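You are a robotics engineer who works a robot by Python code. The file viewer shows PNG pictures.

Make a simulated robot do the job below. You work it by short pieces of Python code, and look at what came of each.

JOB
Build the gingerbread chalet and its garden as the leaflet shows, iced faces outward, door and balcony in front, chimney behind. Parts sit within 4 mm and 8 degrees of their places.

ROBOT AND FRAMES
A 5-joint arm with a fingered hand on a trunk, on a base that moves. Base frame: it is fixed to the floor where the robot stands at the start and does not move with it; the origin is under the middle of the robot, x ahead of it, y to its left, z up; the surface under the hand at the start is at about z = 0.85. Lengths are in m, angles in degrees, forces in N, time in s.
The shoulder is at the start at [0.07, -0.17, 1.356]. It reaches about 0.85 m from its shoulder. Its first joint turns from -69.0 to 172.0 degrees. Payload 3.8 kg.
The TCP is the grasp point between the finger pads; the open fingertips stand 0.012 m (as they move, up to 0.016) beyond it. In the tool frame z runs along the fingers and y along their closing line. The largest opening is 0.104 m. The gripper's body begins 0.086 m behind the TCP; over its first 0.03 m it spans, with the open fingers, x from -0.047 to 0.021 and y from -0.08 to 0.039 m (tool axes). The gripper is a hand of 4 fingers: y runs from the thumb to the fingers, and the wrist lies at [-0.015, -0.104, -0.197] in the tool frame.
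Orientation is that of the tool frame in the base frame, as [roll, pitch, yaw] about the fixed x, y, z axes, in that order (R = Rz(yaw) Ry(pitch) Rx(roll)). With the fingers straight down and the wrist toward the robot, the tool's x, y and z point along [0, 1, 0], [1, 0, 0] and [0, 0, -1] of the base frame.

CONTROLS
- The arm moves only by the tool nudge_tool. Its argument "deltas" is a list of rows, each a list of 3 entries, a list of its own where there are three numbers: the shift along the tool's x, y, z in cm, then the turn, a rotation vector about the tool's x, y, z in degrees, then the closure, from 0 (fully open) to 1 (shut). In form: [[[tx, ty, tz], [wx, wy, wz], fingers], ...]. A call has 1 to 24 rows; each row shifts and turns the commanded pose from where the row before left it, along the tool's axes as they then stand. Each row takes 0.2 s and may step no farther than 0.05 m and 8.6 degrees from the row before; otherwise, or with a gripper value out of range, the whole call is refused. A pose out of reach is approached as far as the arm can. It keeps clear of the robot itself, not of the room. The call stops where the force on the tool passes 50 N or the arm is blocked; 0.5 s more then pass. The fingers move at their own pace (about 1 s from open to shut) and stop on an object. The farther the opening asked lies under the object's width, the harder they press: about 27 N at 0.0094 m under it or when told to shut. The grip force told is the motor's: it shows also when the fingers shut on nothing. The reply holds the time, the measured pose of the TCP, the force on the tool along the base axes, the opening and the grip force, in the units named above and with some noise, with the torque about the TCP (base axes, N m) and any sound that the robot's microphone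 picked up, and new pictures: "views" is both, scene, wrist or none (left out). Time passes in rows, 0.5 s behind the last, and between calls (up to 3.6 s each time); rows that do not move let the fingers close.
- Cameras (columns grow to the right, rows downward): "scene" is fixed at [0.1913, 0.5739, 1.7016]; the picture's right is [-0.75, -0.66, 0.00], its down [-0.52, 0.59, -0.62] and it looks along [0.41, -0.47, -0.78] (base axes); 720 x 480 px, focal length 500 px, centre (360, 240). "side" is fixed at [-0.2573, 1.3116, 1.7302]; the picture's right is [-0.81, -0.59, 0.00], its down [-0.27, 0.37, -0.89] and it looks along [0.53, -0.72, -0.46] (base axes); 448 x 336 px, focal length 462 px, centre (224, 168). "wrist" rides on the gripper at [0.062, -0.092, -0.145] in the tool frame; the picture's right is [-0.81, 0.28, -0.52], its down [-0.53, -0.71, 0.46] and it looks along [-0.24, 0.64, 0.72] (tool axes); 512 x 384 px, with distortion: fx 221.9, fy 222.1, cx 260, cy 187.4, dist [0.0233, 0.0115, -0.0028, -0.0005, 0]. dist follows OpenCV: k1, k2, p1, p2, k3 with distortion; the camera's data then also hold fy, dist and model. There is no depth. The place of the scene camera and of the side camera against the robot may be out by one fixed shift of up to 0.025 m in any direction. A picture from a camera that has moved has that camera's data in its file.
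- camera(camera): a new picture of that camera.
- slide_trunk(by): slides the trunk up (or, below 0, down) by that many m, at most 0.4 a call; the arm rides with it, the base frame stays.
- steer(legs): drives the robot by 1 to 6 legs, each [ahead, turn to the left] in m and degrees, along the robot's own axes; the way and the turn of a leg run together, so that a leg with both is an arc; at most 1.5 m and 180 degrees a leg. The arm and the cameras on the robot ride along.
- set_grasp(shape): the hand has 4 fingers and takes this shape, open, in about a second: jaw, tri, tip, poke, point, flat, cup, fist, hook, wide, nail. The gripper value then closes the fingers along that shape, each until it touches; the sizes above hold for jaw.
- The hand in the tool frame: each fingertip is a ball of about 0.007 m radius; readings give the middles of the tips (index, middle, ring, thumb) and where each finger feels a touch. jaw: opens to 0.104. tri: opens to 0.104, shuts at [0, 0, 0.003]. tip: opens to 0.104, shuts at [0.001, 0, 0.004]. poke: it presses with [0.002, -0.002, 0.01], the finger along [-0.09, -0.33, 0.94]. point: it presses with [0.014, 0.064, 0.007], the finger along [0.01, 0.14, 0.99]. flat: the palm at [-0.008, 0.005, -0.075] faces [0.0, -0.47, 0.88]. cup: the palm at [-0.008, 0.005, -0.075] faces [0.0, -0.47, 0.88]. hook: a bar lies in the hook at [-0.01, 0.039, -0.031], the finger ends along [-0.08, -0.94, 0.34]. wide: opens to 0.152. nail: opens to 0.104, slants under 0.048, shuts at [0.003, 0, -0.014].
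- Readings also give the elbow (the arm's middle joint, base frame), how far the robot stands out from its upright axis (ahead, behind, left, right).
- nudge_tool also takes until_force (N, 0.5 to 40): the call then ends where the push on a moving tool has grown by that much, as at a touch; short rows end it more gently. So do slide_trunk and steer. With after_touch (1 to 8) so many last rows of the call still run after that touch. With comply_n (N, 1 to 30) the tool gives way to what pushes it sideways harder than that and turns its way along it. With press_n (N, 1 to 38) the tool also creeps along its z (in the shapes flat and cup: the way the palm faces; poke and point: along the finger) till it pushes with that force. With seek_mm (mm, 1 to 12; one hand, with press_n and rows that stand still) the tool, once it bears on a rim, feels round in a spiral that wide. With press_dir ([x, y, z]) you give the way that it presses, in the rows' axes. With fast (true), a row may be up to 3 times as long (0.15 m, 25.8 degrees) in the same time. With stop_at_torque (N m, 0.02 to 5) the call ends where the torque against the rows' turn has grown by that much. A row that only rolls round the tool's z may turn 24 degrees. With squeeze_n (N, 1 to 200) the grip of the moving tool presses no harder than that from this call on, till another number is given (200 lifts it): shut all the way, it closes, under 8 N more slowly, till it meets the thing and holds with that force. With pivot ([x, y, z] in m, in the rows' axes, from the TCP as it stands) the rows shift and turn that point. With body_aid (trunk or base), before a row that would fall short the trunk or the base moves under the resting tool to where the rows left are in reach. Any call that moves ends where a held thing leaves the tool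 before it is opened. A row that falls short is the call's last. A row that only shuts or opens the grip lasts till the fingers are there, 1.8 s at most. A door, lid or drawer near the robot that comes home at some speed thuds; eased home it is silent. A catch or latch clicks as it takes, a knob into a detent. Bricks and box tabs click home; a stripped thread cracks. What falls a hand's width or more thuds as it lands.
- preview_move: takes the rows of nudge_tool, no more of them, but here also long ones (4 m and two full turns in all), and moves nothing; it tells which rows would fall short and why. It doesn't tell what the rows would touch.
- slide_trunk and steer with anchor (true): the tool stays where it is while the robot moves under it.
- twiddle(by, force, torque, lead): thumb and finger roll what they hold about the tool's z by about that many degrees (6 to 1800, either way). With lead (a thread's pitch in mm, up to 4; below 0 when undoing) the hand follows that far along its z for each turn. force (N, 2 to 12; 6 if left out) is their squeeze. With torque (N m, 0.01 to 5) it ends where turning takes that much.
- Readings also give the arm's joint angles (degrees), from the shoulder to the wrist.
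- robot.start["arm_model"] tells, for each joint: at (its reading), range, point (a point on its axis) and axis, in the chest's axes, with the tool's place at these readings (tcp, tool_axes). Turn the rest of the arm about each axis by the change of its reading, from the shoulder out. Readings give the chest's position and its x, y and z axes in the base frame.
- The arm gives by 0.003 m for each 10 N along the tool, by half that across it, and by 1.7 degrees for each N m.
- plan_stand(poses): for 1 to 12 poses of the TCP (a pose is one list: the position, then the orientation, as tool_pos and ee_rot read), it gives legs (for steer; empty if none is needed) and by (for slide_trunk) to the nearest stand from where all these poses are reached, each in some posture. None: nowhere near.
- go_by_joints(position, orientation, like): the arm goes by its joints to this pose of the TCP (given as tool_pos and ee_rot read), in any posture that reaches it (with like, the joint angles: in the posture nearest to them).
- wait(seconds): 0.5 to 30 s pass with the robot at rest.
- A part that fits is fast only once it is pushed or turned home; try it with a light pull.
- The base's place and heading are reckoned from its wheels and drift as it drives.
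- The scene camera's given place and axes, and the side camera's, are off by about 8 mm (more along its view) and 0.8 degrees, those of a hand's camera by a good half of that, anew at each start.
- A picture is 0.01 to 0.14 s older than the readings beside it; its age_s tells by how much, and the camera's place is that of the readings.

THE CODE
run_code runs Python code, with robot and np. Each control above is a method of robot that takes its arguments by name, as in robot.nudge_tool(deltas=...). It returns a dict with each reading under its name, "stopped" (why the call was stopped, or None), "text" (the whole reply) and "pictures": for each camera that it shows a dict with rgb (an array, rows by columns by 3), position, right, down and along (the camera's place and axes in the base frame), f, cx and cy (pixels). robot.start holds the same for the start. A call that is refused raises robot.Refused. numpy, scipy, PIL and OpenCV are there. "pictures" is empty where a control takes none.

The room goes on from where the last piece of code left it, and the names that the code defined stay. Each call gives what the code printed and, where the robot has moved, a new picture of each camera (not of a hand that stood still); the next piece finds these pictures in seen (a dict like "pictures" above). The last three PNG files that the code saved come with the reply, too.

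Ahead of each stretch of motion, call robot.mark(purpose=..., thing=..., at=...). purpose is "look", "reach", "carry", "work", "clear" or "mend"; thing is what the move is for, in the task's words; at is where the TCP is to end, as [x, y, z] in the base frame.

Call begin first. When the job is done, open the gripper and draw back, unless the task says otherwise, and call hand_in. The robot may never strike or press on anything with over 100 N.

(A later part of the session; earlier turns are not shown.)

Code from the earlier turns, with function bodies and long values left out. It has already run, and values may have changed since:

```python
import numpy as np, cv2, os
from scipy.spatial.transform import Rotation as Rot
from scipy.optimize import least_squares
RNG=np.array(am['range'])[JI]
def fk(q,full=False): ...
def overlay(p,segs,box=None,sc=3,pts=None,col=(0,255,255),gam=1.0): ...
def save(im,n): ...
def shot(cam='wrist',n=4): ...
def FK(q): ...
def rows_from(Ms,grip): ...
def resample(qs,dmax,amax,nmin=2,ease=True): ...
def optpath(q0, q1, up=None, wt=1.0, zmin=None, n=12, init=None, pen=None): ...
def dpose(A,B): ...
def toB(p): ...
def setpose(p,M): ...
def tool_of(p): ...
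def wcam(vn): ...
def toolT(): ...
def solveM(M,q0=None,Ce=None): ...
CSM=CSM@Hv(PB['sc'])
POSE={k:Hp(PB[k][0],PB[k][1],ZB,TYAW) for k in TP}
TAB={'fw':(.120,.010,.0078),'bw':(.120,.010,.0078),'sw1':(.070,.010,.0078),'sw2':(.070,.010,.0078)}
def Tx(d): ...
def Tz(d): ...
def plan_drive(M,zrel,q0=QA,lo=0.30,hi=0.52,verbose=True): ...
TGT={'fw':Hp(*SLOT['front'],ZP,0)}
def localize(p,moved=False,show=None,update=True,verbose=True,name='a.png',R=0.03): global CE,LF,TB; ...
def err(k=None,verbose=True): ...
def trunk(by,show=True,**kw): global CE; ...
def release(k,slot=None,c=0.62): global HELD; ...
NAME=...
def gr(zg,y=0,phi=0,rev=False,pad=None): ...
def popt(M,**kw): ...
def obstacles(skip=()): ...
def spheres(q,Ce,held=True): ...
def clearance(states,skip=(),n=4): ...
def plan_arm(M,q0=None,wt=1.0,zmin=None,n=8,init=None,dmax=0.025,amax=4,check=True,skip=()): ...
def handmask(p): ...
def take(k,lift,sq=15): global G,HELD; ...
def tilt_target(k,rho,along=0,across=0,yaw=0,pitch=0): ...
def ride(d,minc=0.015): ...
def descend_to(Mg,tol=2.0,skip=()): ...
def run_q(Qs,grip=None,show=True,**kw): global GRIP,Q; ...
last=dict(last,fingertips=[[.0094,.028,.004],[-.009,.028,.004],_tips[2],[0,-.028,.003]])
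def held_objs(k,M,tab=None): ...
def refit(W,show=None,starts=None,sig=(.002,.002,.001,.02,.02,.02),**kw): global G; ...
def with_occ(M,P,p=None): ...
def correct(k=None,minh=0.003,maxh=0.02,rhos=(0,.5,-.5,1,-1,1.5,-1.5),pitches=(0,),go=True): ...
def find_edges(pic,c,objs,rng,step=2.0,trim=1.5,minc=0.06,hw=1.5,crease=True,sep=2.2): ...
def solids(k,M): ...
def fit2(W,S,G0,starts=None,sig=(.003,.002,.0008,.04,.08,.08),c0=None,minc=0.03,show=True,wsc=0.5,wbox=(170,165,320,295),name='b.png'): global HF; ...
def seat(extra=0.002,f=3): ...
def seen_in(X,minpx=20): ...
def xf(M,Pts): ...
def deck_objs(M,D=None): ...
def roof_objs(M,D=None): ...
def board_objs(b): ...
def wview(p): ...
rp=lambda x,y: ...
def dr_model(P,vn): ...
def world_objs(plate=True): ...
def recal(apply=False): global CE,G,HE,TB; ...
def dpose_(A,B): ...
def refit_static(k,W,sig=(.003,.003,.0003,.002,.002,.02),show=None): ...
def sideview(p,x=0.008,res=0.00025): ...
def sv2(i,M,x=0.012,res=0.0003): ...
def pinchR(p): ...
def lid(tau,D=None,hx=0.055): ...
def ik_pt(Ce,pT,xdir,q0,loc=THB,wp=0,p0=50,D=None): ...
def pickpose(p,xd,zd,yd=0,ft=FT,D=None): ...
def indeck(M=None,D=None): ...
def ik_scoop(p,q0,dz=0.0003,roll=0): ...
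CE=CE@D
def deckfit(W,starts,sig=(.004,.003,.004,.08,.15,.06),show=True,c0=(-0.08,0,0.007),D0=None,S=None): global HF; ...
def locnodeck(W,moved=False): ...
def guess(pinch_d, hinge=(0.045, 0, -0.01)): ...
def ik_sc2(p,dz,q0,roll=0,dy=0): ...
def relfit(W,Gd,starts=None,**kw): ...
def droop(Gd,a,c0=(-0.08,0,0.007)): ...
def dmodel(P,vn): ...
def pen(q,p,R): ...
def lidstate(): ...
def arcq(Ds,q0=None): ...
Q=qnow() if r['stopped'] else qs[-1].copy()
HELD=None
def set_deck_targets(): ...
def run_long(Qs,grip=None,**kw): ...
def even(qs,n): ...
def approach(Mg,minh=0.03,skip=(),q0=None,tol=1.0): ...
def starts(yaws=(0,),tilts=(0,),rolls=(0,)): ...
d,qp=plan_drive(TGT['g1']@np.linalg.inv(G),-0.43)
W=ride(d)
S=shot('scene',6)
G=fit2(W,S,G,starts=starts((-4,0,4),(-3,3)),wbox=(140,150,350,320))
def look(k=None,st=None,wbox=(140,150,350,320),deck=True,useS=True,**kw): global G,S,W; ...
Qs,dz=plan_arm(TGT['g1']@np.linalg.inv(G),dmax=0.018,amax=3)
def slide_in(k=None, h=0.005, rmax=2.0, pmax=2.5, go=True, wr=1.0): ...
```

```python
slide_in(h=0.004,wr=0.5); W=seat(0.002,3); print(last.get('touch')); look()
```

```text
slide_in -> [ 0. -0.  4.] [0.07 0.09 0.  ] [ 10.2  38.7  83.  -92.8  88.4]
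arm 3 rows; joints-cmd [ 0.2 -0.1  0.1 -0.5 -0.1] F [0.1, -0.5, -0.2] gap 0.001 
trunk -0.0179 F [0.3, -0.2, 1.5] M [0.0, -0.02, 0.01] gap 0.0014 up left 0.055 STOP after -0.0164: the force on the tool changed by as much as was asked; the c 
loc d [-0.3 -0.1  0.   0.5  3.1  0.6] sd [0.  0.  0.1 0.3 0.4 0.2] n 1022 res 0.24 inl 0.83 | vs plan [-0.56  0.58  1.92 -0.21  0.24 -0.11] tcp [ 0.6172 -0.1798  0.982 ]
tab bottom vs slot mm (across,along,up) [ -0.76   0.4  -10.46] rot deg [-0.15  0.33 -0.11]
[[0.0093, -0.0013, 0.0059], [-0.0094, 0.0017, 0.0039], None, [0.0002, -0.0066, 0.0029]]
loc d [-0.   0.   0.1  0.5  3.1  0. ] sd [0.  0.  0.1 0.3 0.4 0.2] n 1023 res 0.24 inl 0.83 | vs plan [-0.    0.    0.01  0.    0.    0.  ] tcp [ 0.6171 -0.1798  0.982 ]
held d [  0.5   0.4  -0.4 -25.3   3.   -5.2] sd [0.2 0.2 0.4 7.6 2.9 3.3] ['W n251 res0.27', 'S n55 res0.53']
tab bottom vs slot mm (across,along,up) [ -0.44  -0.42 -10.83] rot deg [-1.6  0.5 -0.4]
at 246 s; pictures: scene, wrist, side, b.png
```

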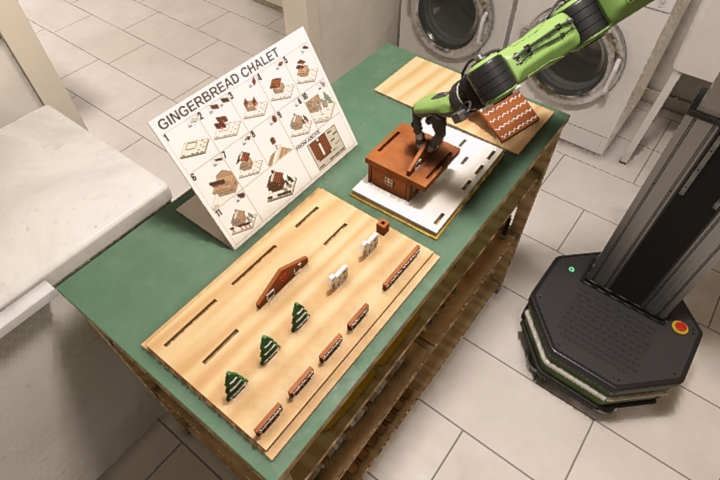

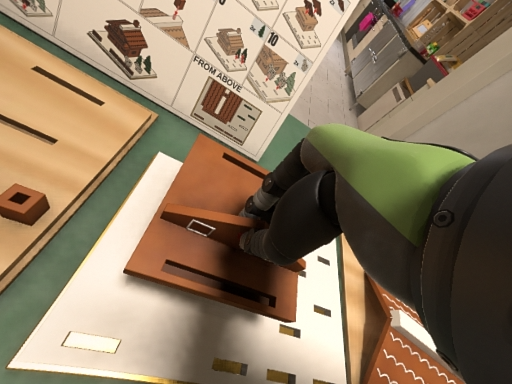

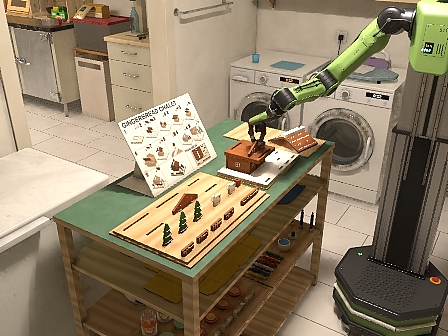

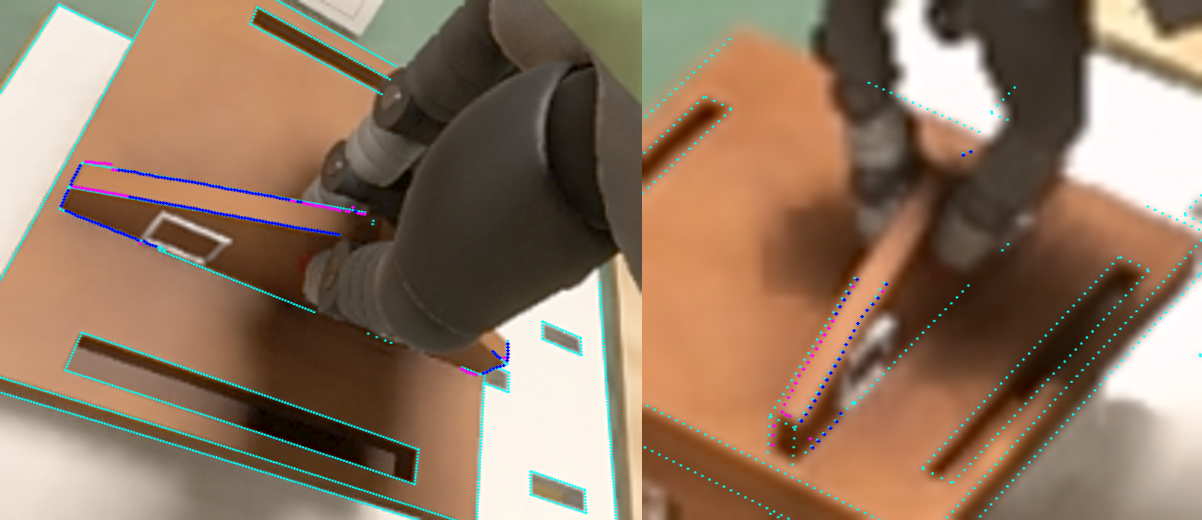

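```python
release('g1'); trunk(0.052)
W=shot(); localize(W); P=refit_static('g1',W,sig=(.002,.002,.002,.02,.05,.02),show=(None,2.2)); print(dpose(TGT['g1'],P))
for phi in (-25,-15,-8):
    print('phi',phi); Mg=POSE['g2']@gr(0.034,0,phi,rev=True); popt(Mg,zlo=-0.6,zhi=0.1)
    print(' place'); popt(TGT['g2']@gr(0.034,0,phi,rev=True),zlo=-0.5,zhi=-0.3)
```

```text
grip 0.62 gap 0.0404 Fg 0.0 F [0.13, 0.01, 0.36] M [0.02, 0.02, 0.01] touch None  
trunk 0.0520 F [0.2, 0.8, -0.6] M [-0.02, -0.03, 0.0] gap 0.0406 up left 0.003  
loc d [-0.8  0.2 -0.8  0.6  1.8 -1.1] sd [0.1 0.1 0.1 0.3 0.5 0.2] n 1061 res 0.30 inl 0.76 | vs plan [-0.1  -0.09 -1.62 -0.03 -0.08  0.01] tcp [ 0.6171 -0.1799  1.0324]
g1 moved [-0.5 -1.5 -0.7  5.1 32.3 -6.9] sd [ 1.3  0.9  1.5 17.1 20.8 10.6] n 82 res 0.10
[-0.53 -1.52 -0.65  0.32  1.85 -0.4 ]
phi -25
 yrel -0.583
  x 0.294 z -0.384 marg 4 drive 0.543 [-62.  95.  56.  71.   5.]
  x 0.298 z -0.382 marg 4 drive 0.540 [-62.  95.  56.  71.   5.]
  x 0.317 z -0.367 marg 6 drive 0.520 [-60.  97.  56.  72.   8.]
  x 0.343 z -0.345 marg 8 drive 0.494 [-58. 100.  55.  73.  11.]
  x 0.367 z -0.320 marg 10 drive 0.470 [-56. 102.  54.  75.  14.]
  x 0.389 z -0.291 marg 12 drive 0.448 [-54. 105.  52.  77.  18.]
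  x 0.401 z -0.273 marg 13 drive 0.436 [-53. 107.  51.  79.  20.]
  x 0.420 z -0.239 marg 16 drive 0.418 [-50. 109.  48.  82.  23.]
  x 0.428 z -0.006 marg 4 drive 0.409 [-38. 122.  24. 111.  40.]
  x 0.431 z -0.211 marg 18 drive 0.407 [-48. 111.  46.  85.  26.]
  x 0.437 z -0.190 marg 19 drive 0.400 [-47. 113.  44.  87.  28.]
  x 0.439 z -0.036 marg 9 drive 0.399 [-39. 120.  29. 106.  38.]
  x 0.439 z -0.184 marg 19 drive 0.399 [-47. 113.  44.  87.  28.]
  x 0.442 z -0.049 marg 11 drive 0.396 [-40. 120.  30. 104.  38.]
  x 0.444 z -0.159 marg 21 drive 0.393 [-45. 115.  42.  90.  30.]
 place
 yrel -0.623
  x -0.452 z -0.322 marg 7 drive 0.896 [136. 140.  51. -67. -79.]
  x -0.448 z -0.340 marg 7 drive 0.892 [137. 140.  50. -65. -80.]
  x -0.435 z -0.387 marg 6 drive 0.879 [142. 141.  48. -59. -83.]
  x -0.428 z -0.403 marg 6 drive 0.872 [143. 141.  47. -57. -84.]
  x -0.407 z -0.447 marg 5 drive 0.851 [148. 142.  45. -52. -87.]
  x -0.398 z -0.462 marg 5 drive 0.842 [150. 142.  45. -50. -88.]
  x -0.381 z -0.487 marg 5 drive 0.825 [153. 142.  44. -47. -90.]
  x 0.339 z -0.482 marg 26 drive 0.105 [ 12.  44.  62. -89.  64.]
  x 0.356 z -0.449 marg 22 drive 0.088 [ 15.  45.  64. -93.  62.]
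  x 0.366 z -0.427 marg 19 drive 0.078 [ 17.  46.  66. -96.  60.]
  x 0.382 z -0.380 marg 13 drive 0.062 [  21.   48.   69. -102.   57.]
  x 0.389 z -0.343 marg 8 drive 0.055 [  24.   49.   71. -107.   54.]
  x 0.392 z -0.327 marg 6 drive 0.052 [  25.   50.   72. -109.   53.]
phi -15
 yrel -0.583
  x 0.353 z -0.323 marg 4 drive 0.484 [-62. 107.  50.  79.  20.]
  x 0.353 z -0.323 marg 4 drive 0.484 [-62. 107.  50.  79.  20.]
  x 0.375 z -0.294 marg 6 drive 0.462 [-60. 110.  48.  82.  24.]
  x 0.384 z -0.281 marg 7 drive 0.454 [-59. 111.  47.  83.  25.]
  x 0.389 z -0.271 marg 7 drive 0.448 [-59. 111.  46.  84.  26.]
  x 0.392 z -0.266 marg 8 drive 0.445 [-58. 112.  46.  85.  26.]
  x 0.409 z -0.228 marg 10 drive 0.428 [-56. 114.  42.  89.  30.]
  x 0.413 z -0.219 marg 11 drive 0.425 [-55. 115.  42.  90.  30.]
  x 0.414 z -0.216 marg 11 drive 0.424 [-55. 115.  41.  90.  31.]
  x 0.420 z -0.193 marg 12 drive 0.417 [-54. 116.  39.  93.  32.]
 place
 yrel -0.623
  x -0.411 z -0.316 marg 8 drive 0.855 [137. 139.  55. -78. -74.]
  x -0.406 z -0.347 marg 8 drive 0.850 [140. 139.  53. -74. -75.]
  x -0.394 z -0.394 marg 7 drive 0.838 [144. 140.  50. -68. -78.]
  x -0.377 z -0.440 marg 6 drive 0.821 [148. 141.  48. -62. -81.]
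  x -0.369 z -0.456 marg 6 drive 0.813 [149. 141.  47. -60. -82.]
  x -0.354 z -0.483 marg 5 drive 0.798 [152. 142.  46. -57. -84.]
  x 0.390 z -0.491 marg 35 drive 0.054 [ 17.  42.  56. -80.  68.]
  x 0.412 z -0.448 marg 29 drive 0.032 [ 21.  43.  59. -86.  65.]
  x 0.415 z -0.442 marg 28 drive 0.029 [ 22.  43.  60. -87.  64.]
  x 0.434 z -0.383 marg 20 drive 0.010 [ 26.  45.  64. -95.  60.]
  x 0.438 z -0.365 marg 18 drive 0.006 [ 28.  46.  65. -97.  59.]
  x 0.443 z -0.334 marg 15 drive 0.001 [  30.   47.   67. -100.   57.]
phi -8
 yrel -0.583
  x 0.384 z -0.260 marg 4 drive 0.453 [-62. 115.  42.  90.  30.]
  x 0.389 z -0.249 marg 4 drive 0.448 [-62. 116.  41.  91.  31.]
  x 0.394 z -0.238 marg 5 drive 0.444 [-61. 116.  39.  93.  32.]
 place
 yrel -0.623
  x -0.378 z -0.319 marg 10 drive 0.822 [139. 137.  58. -85. -70.]
  x -0.374 z -0.349 marg 9 drive 0.818 [142. 138.  56. -81. -72.]
  x -0.364 z -0.396 marg 8 drive 0.808 [146. 139.  53. -75. -75.]
  x -0.359 z -0.412 marg 7 drive 0.802 [147. 140.  52. -73. -76.]
  x -0.340 z -0.458 marg 7 drive 0.784 [151. 140.  49. -67. -78.]
  x -0.325 z -0.486 marg 6 drive 0.769 [154. 141.  47. -63. -80.]
  x 0.439 z -0.470 marg 38 drive 0.005 [ 23.  41.  54. -77.  69.]
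  x 0.452 z -0.442 marg 34 drive -0.008 [ 25.  42.  56. -81.  67.]
  x 0.464 z -0.407 marg 30 drive -0.020 [ 28.  43.  59. -85.  65.]
  x 0.469 z -0.390 marg 27 drive -0.025 [ 30.  43.  60. -88.  64.]
  x 0.480 z -0.327 marg 20 drive -0.036 [ 35.  45.  64. -95.  60.]
at 248 s; pictures: scene, wrist, side, c.png
```

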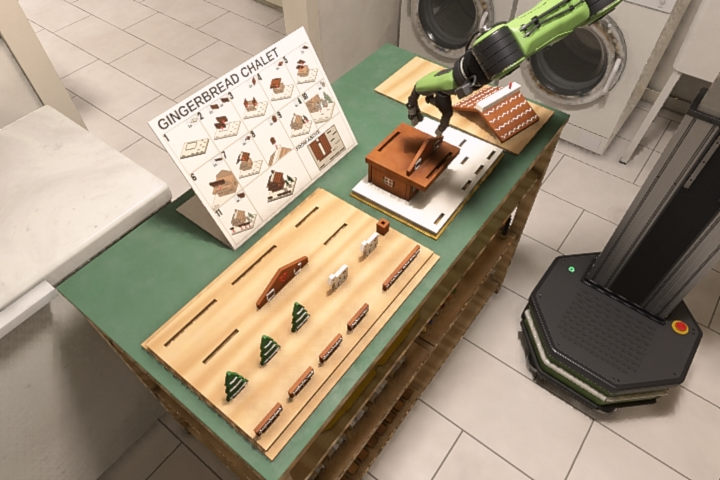

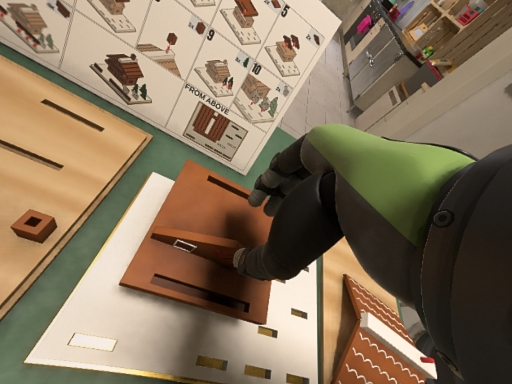

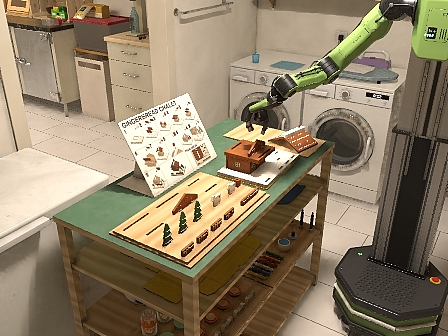

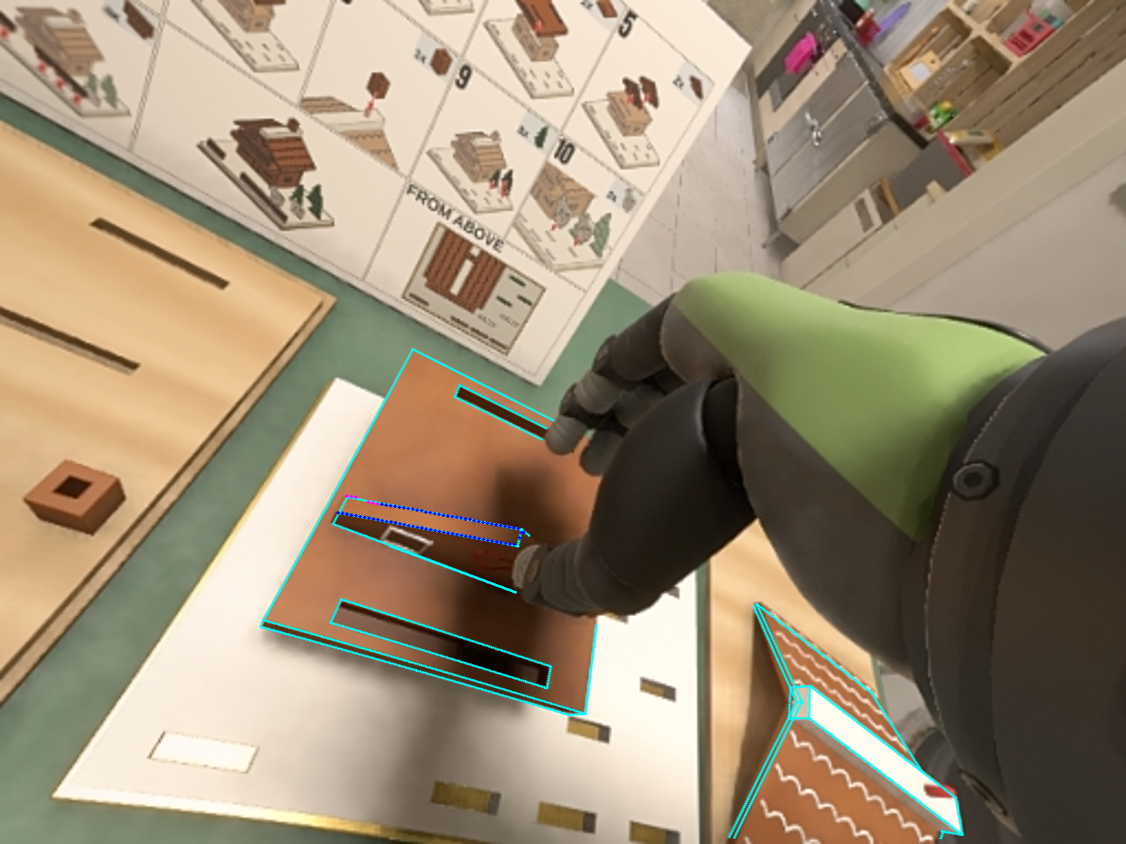

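```python
Mg=POSE['g2']@gr(0.034,0,-16,rev=True)
d,qg=plan_drive(Mg,-0.28,q0=np.array([-60,110,48,82,24.]),lo=0.36,hi=0.42)
robot.mark(purpose='reach',thing=NAME['g2'],at=toB(Mg[:3,3]))
def rowmax(Qs): rs=rows_from([FK(x) for x in Qs],0); return max(np.linalg.norm(r[0]) for r in rs),max(np.linalg.norm(r[1]) for r in rs)
qs=optpath(Q,qg,wt=0.15,zmin=fk(Q)[0][2],n=12); Qs=resample(qs,0.045,8.3); print(len(Qs)-1,rowmax(Qs))
if len(Qs)>25: Qe=even(qs,24); print(rowmax(Qe),np.abs(np.diff(Qe,axis=0)).max())
for x in Qs[::3]: print(x.round(0),(CE@FK(x))[:3,3].round(3))
clearance([(x,CE) for x in Qs]); clearance([(qg,CE@Tx(s_)) for s_ in np.linspace(0,d,20)])
```

```text
drive 0.449 q [-58. 111.  47.  83.  25.] zrel -0.276 xrel 0.388 yrel -0.583
25 (np.float64(1.6609914810136746), np.float64(8.206352612458229))
(np.float64(1.6930071972676313), np.float64(7.864431683217803)) 7.79130142162159
[ 11.  39.  83. -93.  88.] [ 0.617 -0.18   1.032]
[  1.  43.  88. -78.  86.] [ 0.635 -0.179  1.032]
[-13.  52.  92. -54.  83.] [ 0.651 -0.185  1.036]
[-25.  63.  90. -30.  79.] [ 0.658 -0.193  1.045]
[-34.  75.  85.  -6.  74.] [ 0.66  -0.202  1.061]
[-42.  86.  78.  17.  67.] [ 0.661 -0.211  1.084]
[-48.  96.  69.  39.  57.] [ 0.662 -0.219  1.115]
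[-53. 104.  59.  61.  42.] [ 0.665 -0.227  1.156]
[-58. 110.  49.  81.  27.] [ 0.667 -0.234  1.199]
clear: [('g1', 0.024, 4), ('deck', 0.073, 5), ('fw', 0.088, 4), ('sw1', 0.098, 7)]
clear: [('g1', 0.199, 0), ('deck', 0.246, 5), ('tr', 0.249, 19), ('leaflet', 0.258, 5)]
at 248 s; pictures: none, as the robot has not moved
```

```python
run_q(Qe); W=ride(d); e=dpose(toolT(),Mg); print(e)
q,dz=solveM(Mg); print(q.round(1),dz)
print(clearance([(Q,Tz(s_)@CE) for s_ in np.linspace(0,e[2]/1000+0.085,5)]))
trunk(e[2]/1000+0.09); W=shot(); localize(W,show=True); print(dpose(toolT(),Mg),solveM(Mg))
```

```text
arm 24 rows; joints-cmd [ 0.1  0.2 -0.2  0.2 -0.1] F [0.1, 0.3, 0.5] gap 0.0406 
clear: [('g1', 0.199, 0), ('deck', 0.246, 6), ('tr', 0.248, 21), ('leaflet', 0.258, 6)]
drove [0.455 0.001] -0.4  
coarse [178.1187  -0.003    0.       0.    ] of 293
loc d [-1.7  1.4 -0.7 -2.9 -0.7  8.2] sd [0.4 0.5 0.4 1.  1.4 0.6] n 284 res 0.33 inl 0.65 | vs plan [-3.79  3.18  2.51 -0.23 -0.04  0.56] tcp [0.6893 0.2193 1.2067]
base [ 0.089 -0.14   1.483 87.253]
[  -0.16   -5.15 -301.21    0.23    0.04   -0.17]
[-58.6 109.9  48.   82.2  24. ] -0.2923652745472235
clear: [('tr', 0.055, 4), ('g2', 0.061, 4), ('sh', 0.067, 4), ('table', 0.107, 4)]
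0.055411093376843655
trunk -0.2112 F [0.0, -0.4, 0.5] M [0.0, 0.02, 0.0] gap 0.0406 up left 0.215  
loc d [ 0.7 -0.8  0.7 -7.3 -2.4 -1.8] sd [0.1 0.3 0.3 1.1 1.1 1. ] n 288 res 0.45 inl 0.60 | vs plan [ 0.77 -1.29  1.97 -0.19 -0.19 -0.17] tcp [0.6901 0.218  0.9975]
[ -0.93  -3.86 -91.97   0.42   0.23   0.  ] (array([-58.287 , 109.9348,  47.7967,  82.5369,  24.0711]), np.float64(-0.08565724805256297))
at 260 s; pictures: scene, wrist, side, a.png
```

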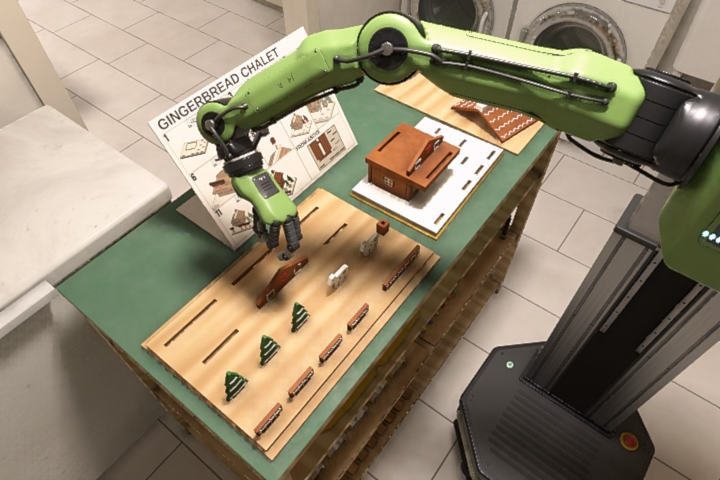

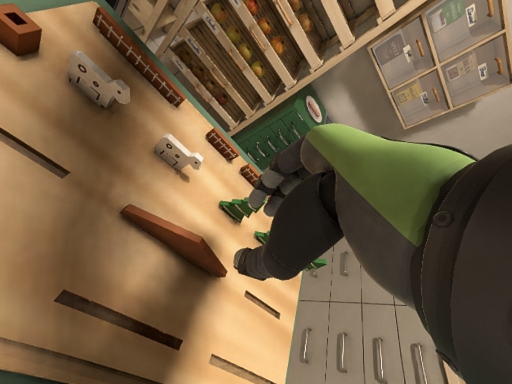

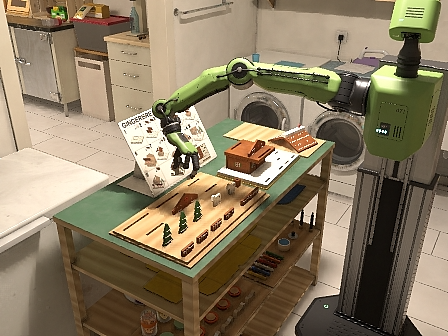

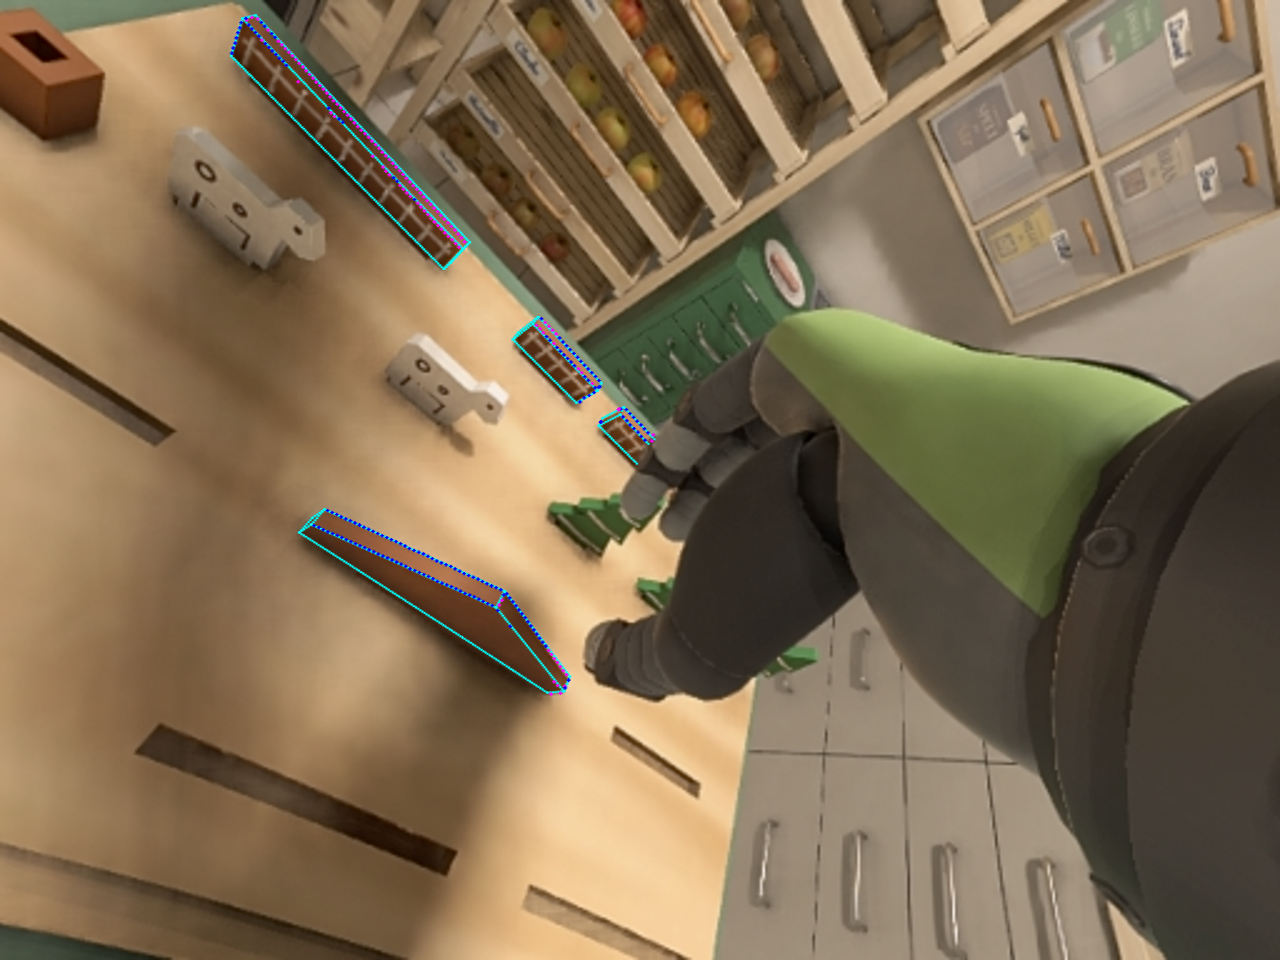

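```python
Pg=refit_static('g2',W,sig=(.002,.002,.0005,.003,.003,.01)); Mg=Pg@gr(0.034,0,-16,rev=True)
approach(Mg)
def down_to(k,Mgf,skip=(),tol=2.0):
    # re-measure the part itself, then go straight down by the trunk
    global W,Mg
    W=shot(); W['tool']=tool_of(W); W['MT']=toolT(); P=refit_static(k,W,sig=(.002,.002,.0007,.003,.003,.01)); Mg=Mgf(P); e=dpose(toolT(),Mg); print('to grasp',e)
    assert np.abs(e[:2]).max()<tol and np.abs(e[3:]).max()<1.5
    assert clearance([(Q,Tz(s_)@CE) for s_ in np.linspace(0,e[2]/1000,6)],(k,)+tuple(skip))>0.002
    trunk(e[2]/1000); W=shot(); W['tool']=tool_of(W); W['MT']=toolT()
    POSE[k]=P; POSE[k]=refit_static(k,W,sig=(.002,.002,.0007,.003,.003,.01)); print('at grasp',dpose(toolT(),Mgf(POSE[k]))); del W['MT']
down_to('g2',lambda P:P@gr(0.034,0,-16,rev=True))
take('g2',0.27,sq=7); G0=G.copy()
W=shot(); W['tool']=tool_of(W); W['MT']=toolT(); G=fit2(W,None,G0,starts=starts((-9,-4,0,4,9),(-4,4)),sig=(.003,.002,.0008,.04,.12,.25),wbox=(140,130,350,320)); print(dpose(toolT()@G0,toolT()@G)); del W['MT']
```

```text
g2 moved [ 0.2  0.4 -0.2 -2.7 -1.6 -7.3] sd [0.2 0.3 0.5 2.3 2.5 1.5] n 109 res 0.16
off [ -0.79  -3.4  -92.19   0.26   0.15  -0.42]
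target q [-58. 110.  48.  82.  24.] zrel -0.282 dz -0.0851 rows 3
clear: [('tr', 0.057, 3), ('g2', 0.061, 3), ('sh', 0.066, 3), ('table', 0.107, 3)]
arm 3 rows; joints-cmd [ 0.3 -0.   0.2 -0.1  0. ] F [0.4, -0.1, 0.2] gap 0.0406 
g2 moved [ 0.7  0.2 -0.6 -3.3 -2.  -5.9] sd [0.3 0.4 0.6 2.3 2.5 1.5] n 115 res 0.18
to grasp [  0.5   -0.14 -85.53  -0.04  -0.02   0.08]
clear: [('sh', 0.014, 5), ('tr', 0.021, 5), ('table', 0.021, 5), ('leaflet', 0.104, 5)]
trunk -0.0855 F [0.0, -0.2, 0.8] M [-0.02, 0.01, -0.03] gap 0.0406 up left 0.3  
g2 moved [-0.   0.2 -0.2 -0.5 -0.2  0.6] sd [0.4 0.2 0.6 2.9 2.9 3.4] n 104 res 0.21
at grasp [ 0.5   0.1  -0.16 -0.07 -0.03  0.12]
grip 1.0 gap 0.0024 Fg 6.8 F [0.07, 0.27, 0.27] M [0.01, 0.02, 0.03] touch [[0.0087, 0.0003, 0.0046], [-0.009, -0.0003, 0.0047], None, [0.0005, -0.0072, 0.0035]]  
trunk 0.2700 F [0.5, 0.5, -0.5] M [0.01, 0.0, 0.01] gap 0.0015 up left 0.03  
touch [[0.0082, 0.0006, 0.0049], [-0.0092, 0.0026, 0.004], None, [-0.0002, -0.0082, 0.0023]]
held d [  0.1   0.7   0.4 -16.3 -76.4  71.9] sd [0.2 0.1 0.4 3.9 2.7 2.2] ['W n293 res0.20']
[ 2.72  0.22  0.66 -1.09 -4.33  4.13]
at 267 s; pictures: scene, wrist, side, b.png
```

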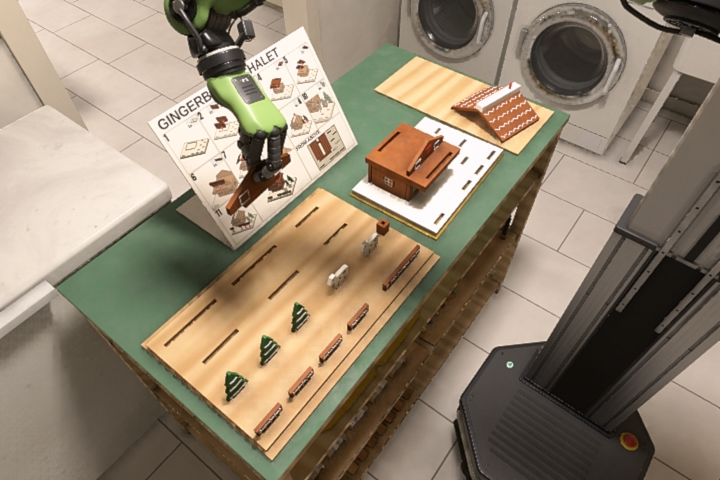

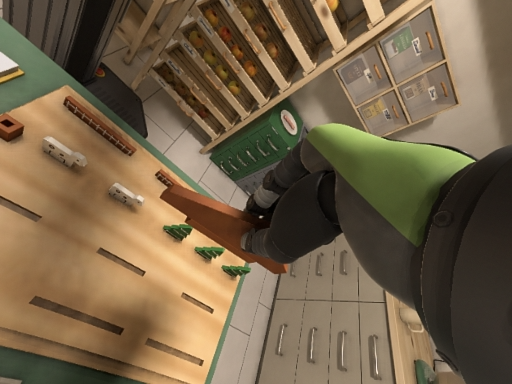

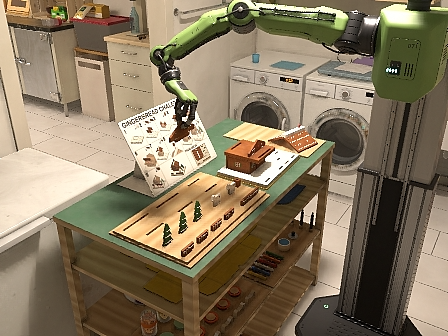

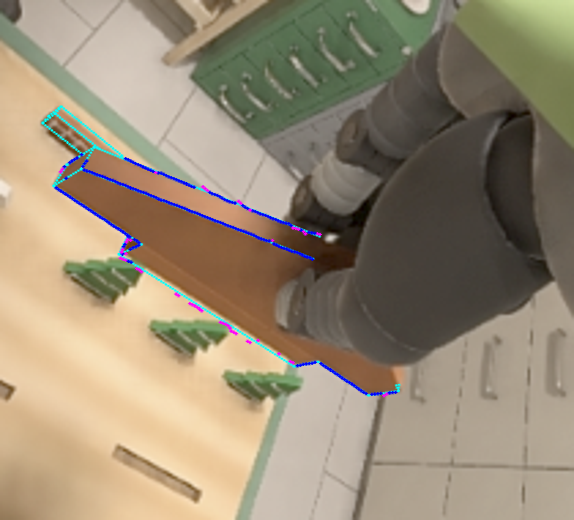

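```python
Mp=TGT['g2']@np.linalg.inv(G)
d,qp=plan_drive(Mp,-0.425,q0=np.array([22,43,60,-87,64.]),lo=0.34,hi=0.50)
up=G[:3,2]; qs=optpath(Q,qp,up=up,wt=0.3,zmin=fk(qp)[0][2]-0.003,n=12); Qs=resample(qs,0.045,8.3); print(len(Qs)-1)
if len(Qs)>25: Qs=even(qs,24); print(rowmax(Qs))
for x in Qs[::4]: M=CE@FK(x); print(x.round(0),M[:3,3].round(3),'tilt %.0f'%np.degrees(np.arccos((M@G)[2,2])))
c1=clearance([(x,CE) for x in Qs]); c2=clearance([(qp,CE@Tx(s_)) for s_ in np.linspace(0,d,25)])
assert c1>0.02 and c2>0.015 and rowmax(Qs)[1]<8.55
run_q(Qs); W=ride(d); S=shot('scene',6)
POSE['deck']=refit_static('deck',W,sig=(.002,.002,.0003,.002,.002,.02)); set_deck_targets()
G=fit2(W,S,G,starts=starts((-8,-4,0,4,8),(-3,3)),sig=(.003,.002,.0008,.04,.12,.2),wbox=(140,130,350,320)); err(); print(solveM(TGT['g2']@np.linalg.inv(G)))
```

```text
drive -0.390 q [ 15.  46.  69. -94.  71.] zrel -0.427 xrel 0.384 yrel -0.622
25
(np.float64(1.7220697256499224), np.float64(7.717671139015966))
[-58. 110.  48.  82.  24.] [0.689 0.215 1.175] tilt 5
[-51.  99.  62.  53.  42.] [0.701 0.222 1.112] tilt 4
[-44.  87.  73.  22.  54.] [0.715 0.228 1.062] tilt 4
[-34.  75.  82. -11.  61.] [0.732 0.23  1.034] tilt 9
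[-20.  62.  86. -43.  63.] [0.746 0.228 1.027] tilt 12
[ -3.  52.  82. -71.  66.] [0.748 0.222 1.027] tilt 9
code135:5: RuntimeWarning: invalid value encountered in arccos
  for x in Qs[::4]: M=CE@FK(x); print(x.round(0),M[:3,3].round(3),'tilt %.0f'%np.degrees(np.arccos((M@G)[2,2])))
[ 15.  46.  69. -94.  71.] [0.73 0.21 1.03] tilt nan
clear: [('tr', 0.069, 12), ('sh', 0.087, 12), ('leaflet', 0.092, 16), ('table', 0.108, 15)]
clear: [('deck', 0.042, 17), ('bw', 0.058, 17), ('sw2', 0.058, 17), ('sw1', 0.063, 24)]
arm 24 rows; joints-cmd [-0.   0.   0.1 -0.3 -0.1] F [-0.1, 0.2, -0.5] gap 0.0006 
clear: [('deck', 0.041, 13), ('bw', 0.057, 13), ('sw2', 0.057, 13), ('sw1', 0.062, 18)]
drove [-0.394 -0.002] -0.3  
coarse [311.1974  -0.0015   0.006    0.015 ] of 636
loc d [-2.1  4.6 -1.2 -1.3  0.8  5.8] sd [0.  0.1 0.1 0.3 0.6 0.3] n 714 res 0.22 inl 0.77 | vs plan [-5.54  4.77 -6.03  0.29  0.31  0.38] tcp [ 0.7084 -0.1824  1.0268]
base [ 0.069 -0.533  1.456 87.124]
deck moved [ 0.1 -0.2 -0.2 -0.9  0.8 -2.4] sd [0.1 0.1 0.2 1.5 1.8 1. ] n 330 res 0.21
held d [  1.   -0.2   0.4  -1.6 -28.5  39.1] sd [0.2 0.1 0.3 3.  2.8 1.8] ['W n306 res0.22', 'S n51 res0.20']
tab bottom vs slot mm (across,along,up) [ 4.71  1.72 37.  ] rot deg [-0.38 -1.94  2.49]
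(array([  16.8131,   48.4017,   73.9389, -102.0503,   70.1817]), np.float64(-0.09646870297944965))
at 275 s; pictures: scene, wrist, side, b.png
```

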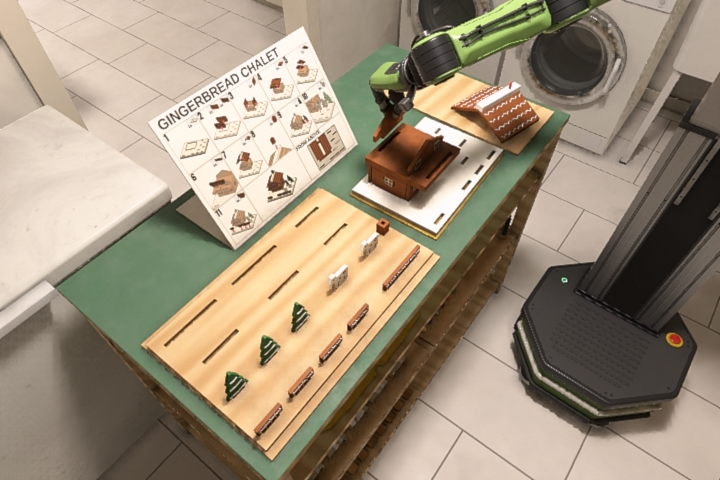

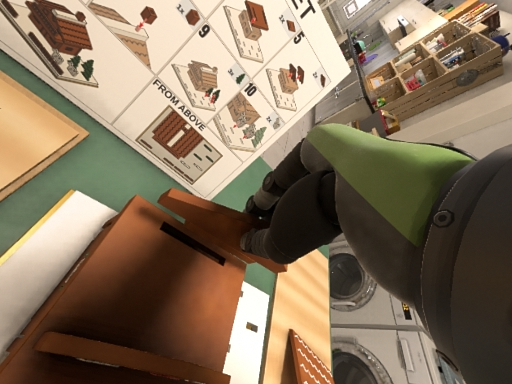

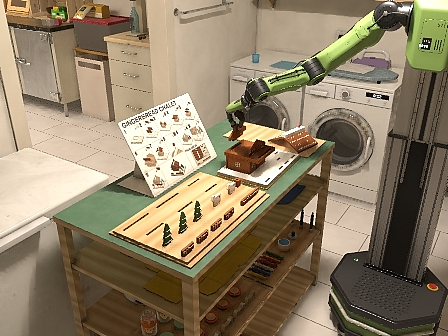

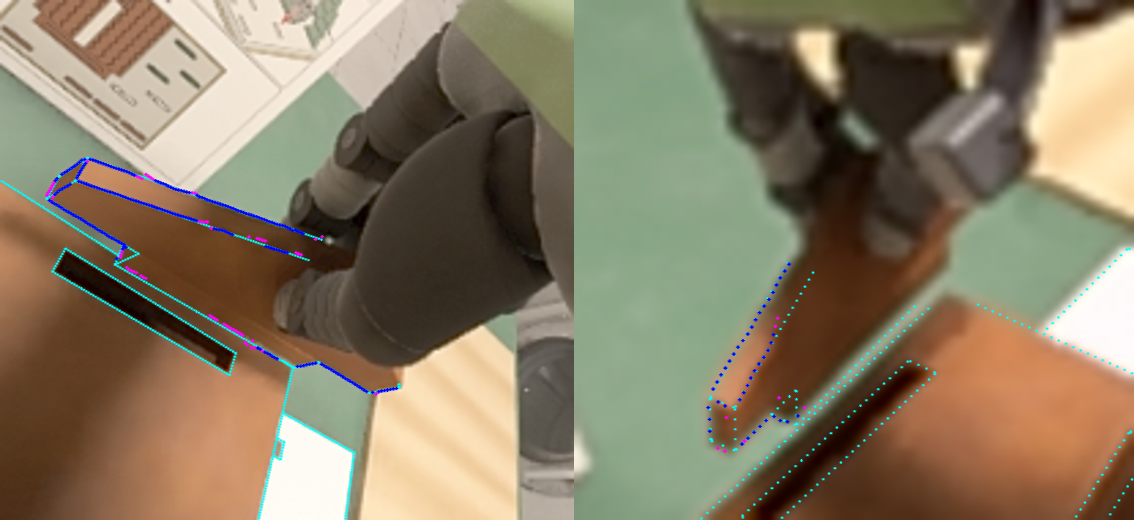

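```python
def hover(k=None,h=0.006,**kw):
    # square up by the arm (keeping the part level), then lower by the trunk to h above the slot
    k=k or HELD; q,dz=solveM(TGT[k]@np.linalg.inv(G)); hh=-dz-TAB[k][1]; print('level pose leaves h %.4f'%hh)
    if hh>h+0.004 and hh<0.075:
        Qs,dz=plan_arm(TGT[k]@np.linalg.inv(G),dmax=0.018,amax=3); assert plan_arm.c>0.003; run_q(Qs); trunk(-(hh-h))
    else: slide_in(k,h=h,**kw)
q=slide_in(h=0.037,go=False); q=slide_in(h=0.06,go=False)
slide_in(h=0.055); tb,_=err(); trunk(-(tb[2]-0.006)); look(wbox=(140,130,350,320))
```

```text
slide_in -> [ 0.   0.  37.3] [-1.01 -2.31  0.  ] [ 17.   45.6  66.3 -94.4  71.4]
slide_in -> [ 0.   0.  60.1] [-0.5  -1.13  0.  ] [ 16.7  47.   70.3 -98.2  70.9]
slide_in -> [ 0.   0.  55.2] [-0.61 -1.38  0.  ] [ 16.7  46.7  69.5 -97.4  71. ]
arm 4 rows; joints-cmd [ 0.2  0.1 -0.2  0.  -0.2] F [-0.4, 0.0, -0.1] gap 0.0009 
tab bottom vs slot mm (across,along,up) [ 0.    0.   55.15] rot deg [-0.61 -1.38  0.  ]
trunk -0.0492 F [-0.1, -1.1, -0.4] M [0.0, 0.0, 0.02] gap 0.0009 up left 0.079  
loc d [-0.2  0.9 -0.6 -0.2 -0.2  0.9] sd [0.1 0.  0.1 0.3 0.7 0.3] n 550 res 0.22 inl 0.84 | vs plan [ 0.61 -1.71  1.54  0.06 -0.06  0.14] tcp [ 0.7133 -0.1828  0.9974]
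held d [-0.2  0.1 -0.2  6.7  1.2 -4.2] sd [0.3 0.1 0.4 3.3 3.2 2.1] ['W n347 res0.28', 'S n55 res0.31']
tab bottom vs slot mm (across,along,up) [-0.98  2.04  7.32] rot deg [-0.28 -1.25 -0.09]
at 278 s; pictures: scene, wrist, side, b.png
```

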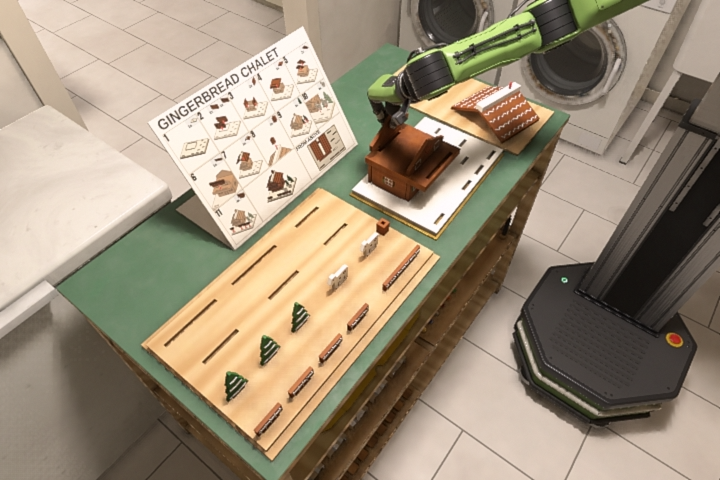

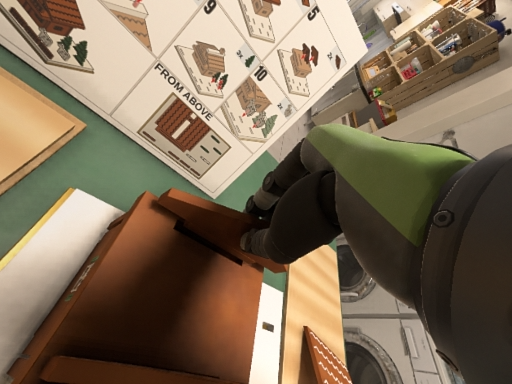

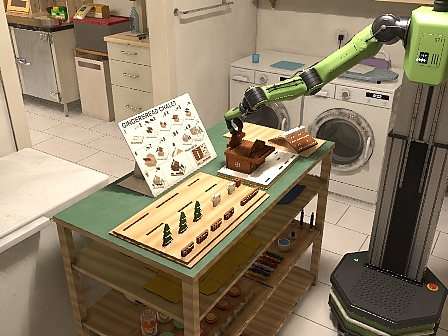

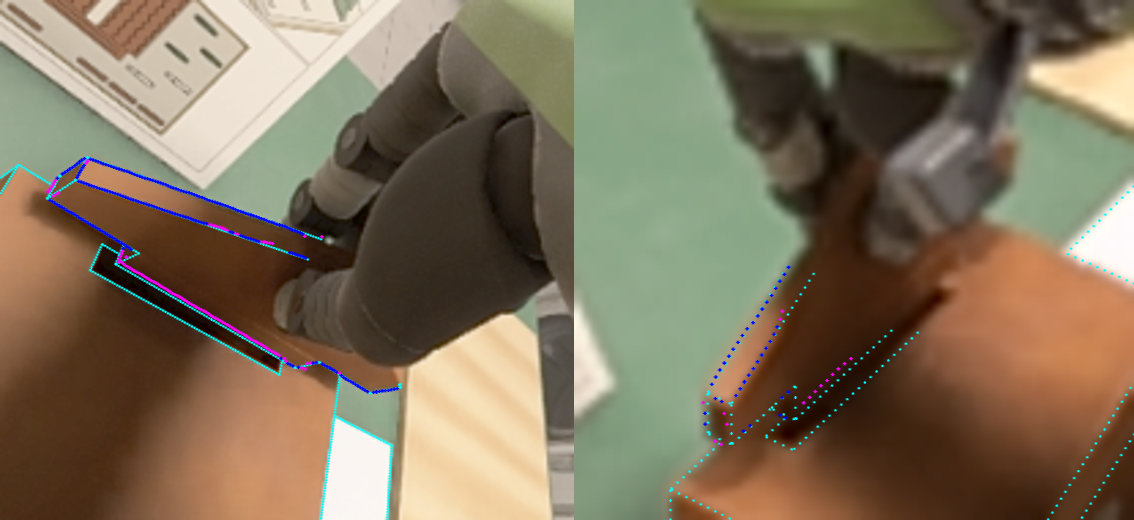

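```python
slide_in(h=0.0045,wr=0.5); W=seat(0.002,3); print(last.get('touch')); look(wbox=(140,130,350,320))
```

```text
slide_in -> [-0.   0.   4.6] [-1.21 -0.72  0.  ] [ 16.   46.6  70.  -96.7  72.1]
arm 3 rows; joints-cmd [-0.   0.   0.1 -0.2  0.1] F [0.0, 0.0, 0.9] gap 0.0009 
trunk -0.0185 F [0.0, 0.6, 1.1] M [0.01, 0.03, 0.0] gap 0.0013 up left 0.095 STOP after -0.0140: the force on the tool changed by as much as was asked; the c 
loc d [-0.2 -0.4 -1.1 -2.1 -0.  -1.3] sd [0.  0.  0.1 0.3 0.5 0.3] n 571 res 0.23 inl 0.82 | vs plan [-0.26  0.53 -1.27 -0.14  0.   -0.14] tcp [ 0.7117 -0.1809  0.9794]
tab bottom vs slot mm (across,along,up) [  0.26  -0.42 -10.7 ] rot deg [-1.07 -0.72 -0.14]
[[0.008, 0.0003, 0.0044], [-0.0091, 0.0025, 0.0045], None, [0.0001, -0.0071, 0.0034]]
loc d [-0.  -0.  -1.1 -1.9  0.3 -0.3] sd [0.  0.  0.1 0.3 0.5 0.3] n 566 res 0.22 inl 0.84 | vs plan [-0.   -0.02  0.02  0.01  0.02 -0.02] tcp [ 0.7117 -0.181   0.9794]
held d [  0.2  -0.1   1.   -1.1 -27.4  24.9] sd [0.3 0.1 0.4 3.5 3.1 2.1] ['W n262 res0.20', 'S n51 res0.23']
tab bottom vs slot mm (across,along,up) [ 1.71 -0.47 -9.61] rot deg [-1.15 -2.29  1.29]
at 280 s; pictures: scene, wrist, side, b.png
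```

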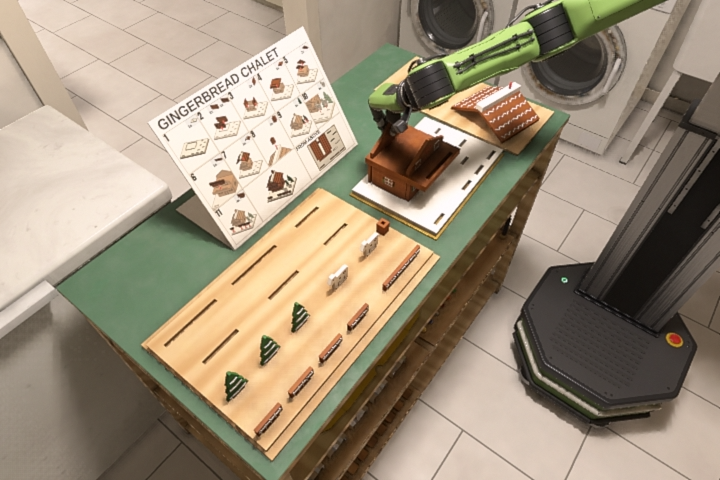

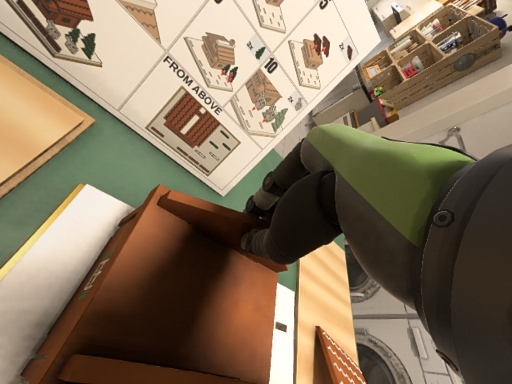

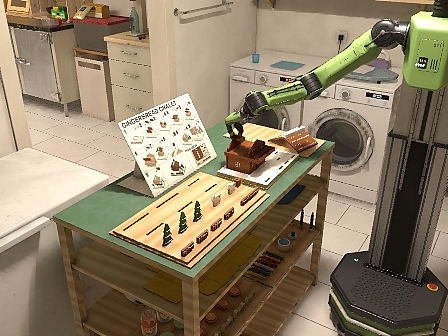

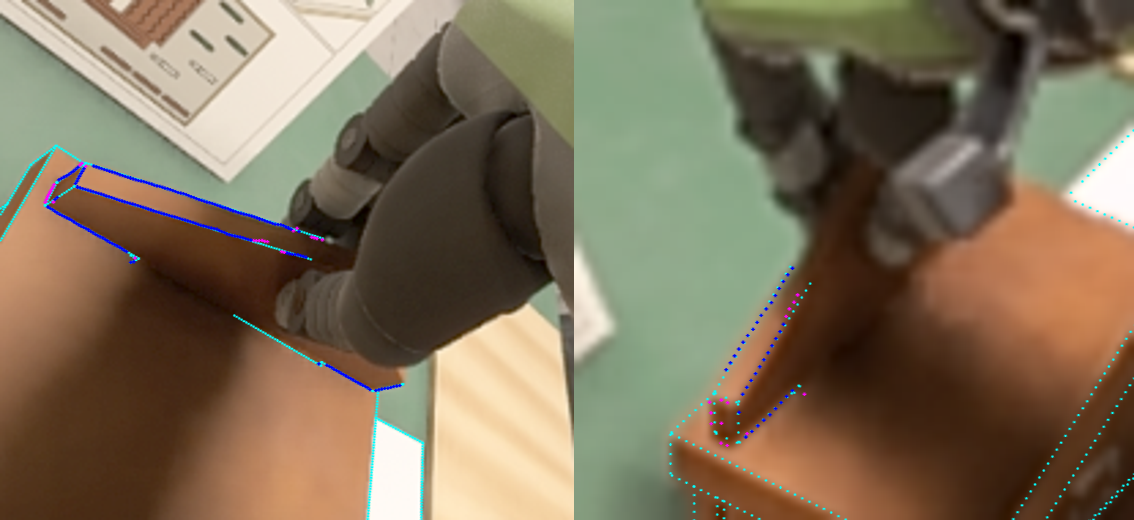

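```python
release('g2'); trunk(0.075)
W=shot(); localize(W); P=refit_static('g2',W,sig=(.001,.002,.002,.02,.05,.02),show=(None,2.2)); print(dpose(TGT['g2'],P))
S=shot('scene',6); save(overlay(setpose(S,CSM),[],(350,80,490,210),6,gam=0.7),'a.png')
for phi in (-10,0,10):
    print('phi',phi,(gr(0.018,-0.044,phi)[:3,2]).round(2))
    for M in (POSE['rail'],TGT['rail']):
        try: plan_drive(M@gr(0.018,-0.044,phi),-0.42,q0=np.array([20,30,75,-90,72.]),lo=0.34,hi=0.60)
        except Exception as e: print(e)
```

```text
grip 0.62 gap 0.0399 Fg 0.0 F [0.26, -0.01, 0.68] M [0.0, 0.01, 0.0] touch None  
trunk 0.0750 F [-0.3, 0.0, 0.4] M [0.01, 0.02, 0.01] gap 0.0404 up left 0.02  
loc d [-0.6 -0.3 -1.6 -1.4  1.  -0.6] sd [0.1 0.1 0.1 0.4 0.6 0.3] n 661 res 0.26 inl 0.75 | vs plan [ 0.02 -0.67 -1.64  0.04  0.14  0.06] tcp [ 0.7117 -0.1816  1.0528]
g2 moved [  0.3   0.2   1.7  -0.1 -10.1   7.8] sd [0.2 0.2 0.5 5.8 5.1 2.4] n 119 res 0.18
[-0.33 -0.19  1.69  0.02  0.58  0.45]
phi -10 [ 0.   -0.17 -0.98]
'NoneType' object is not subscriptable
drive -0.066 q [   8.   39.   94. -107.   77.] zrel -0.424 xrel 0.404 yrel -0.494
phi 0 [ 0. -0. -1.]
drive 0.221 q [ -10.   38.  115. -107.   95.] zrel -0.439 xrel 0.348 yrel -0.424
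drive -0.114 q [ 11.  37.  91. -99.  82.] zrel -0.418 xrel 0.452 yrel -0.494
phi 10 [ 0.    0.17 -0.98]
drive 0.181 q [  -8.   39.  116. -101.  100.] zrel -0.421 xrel 0.388 yrel -0.424
drive -0.150 q [ 11.  37.  90. -90.  88.] zrel -0.420 xrel 0.488 yrel -0.494
at 283 s; pictures: scene, wrist, side, c.png, a.png
```

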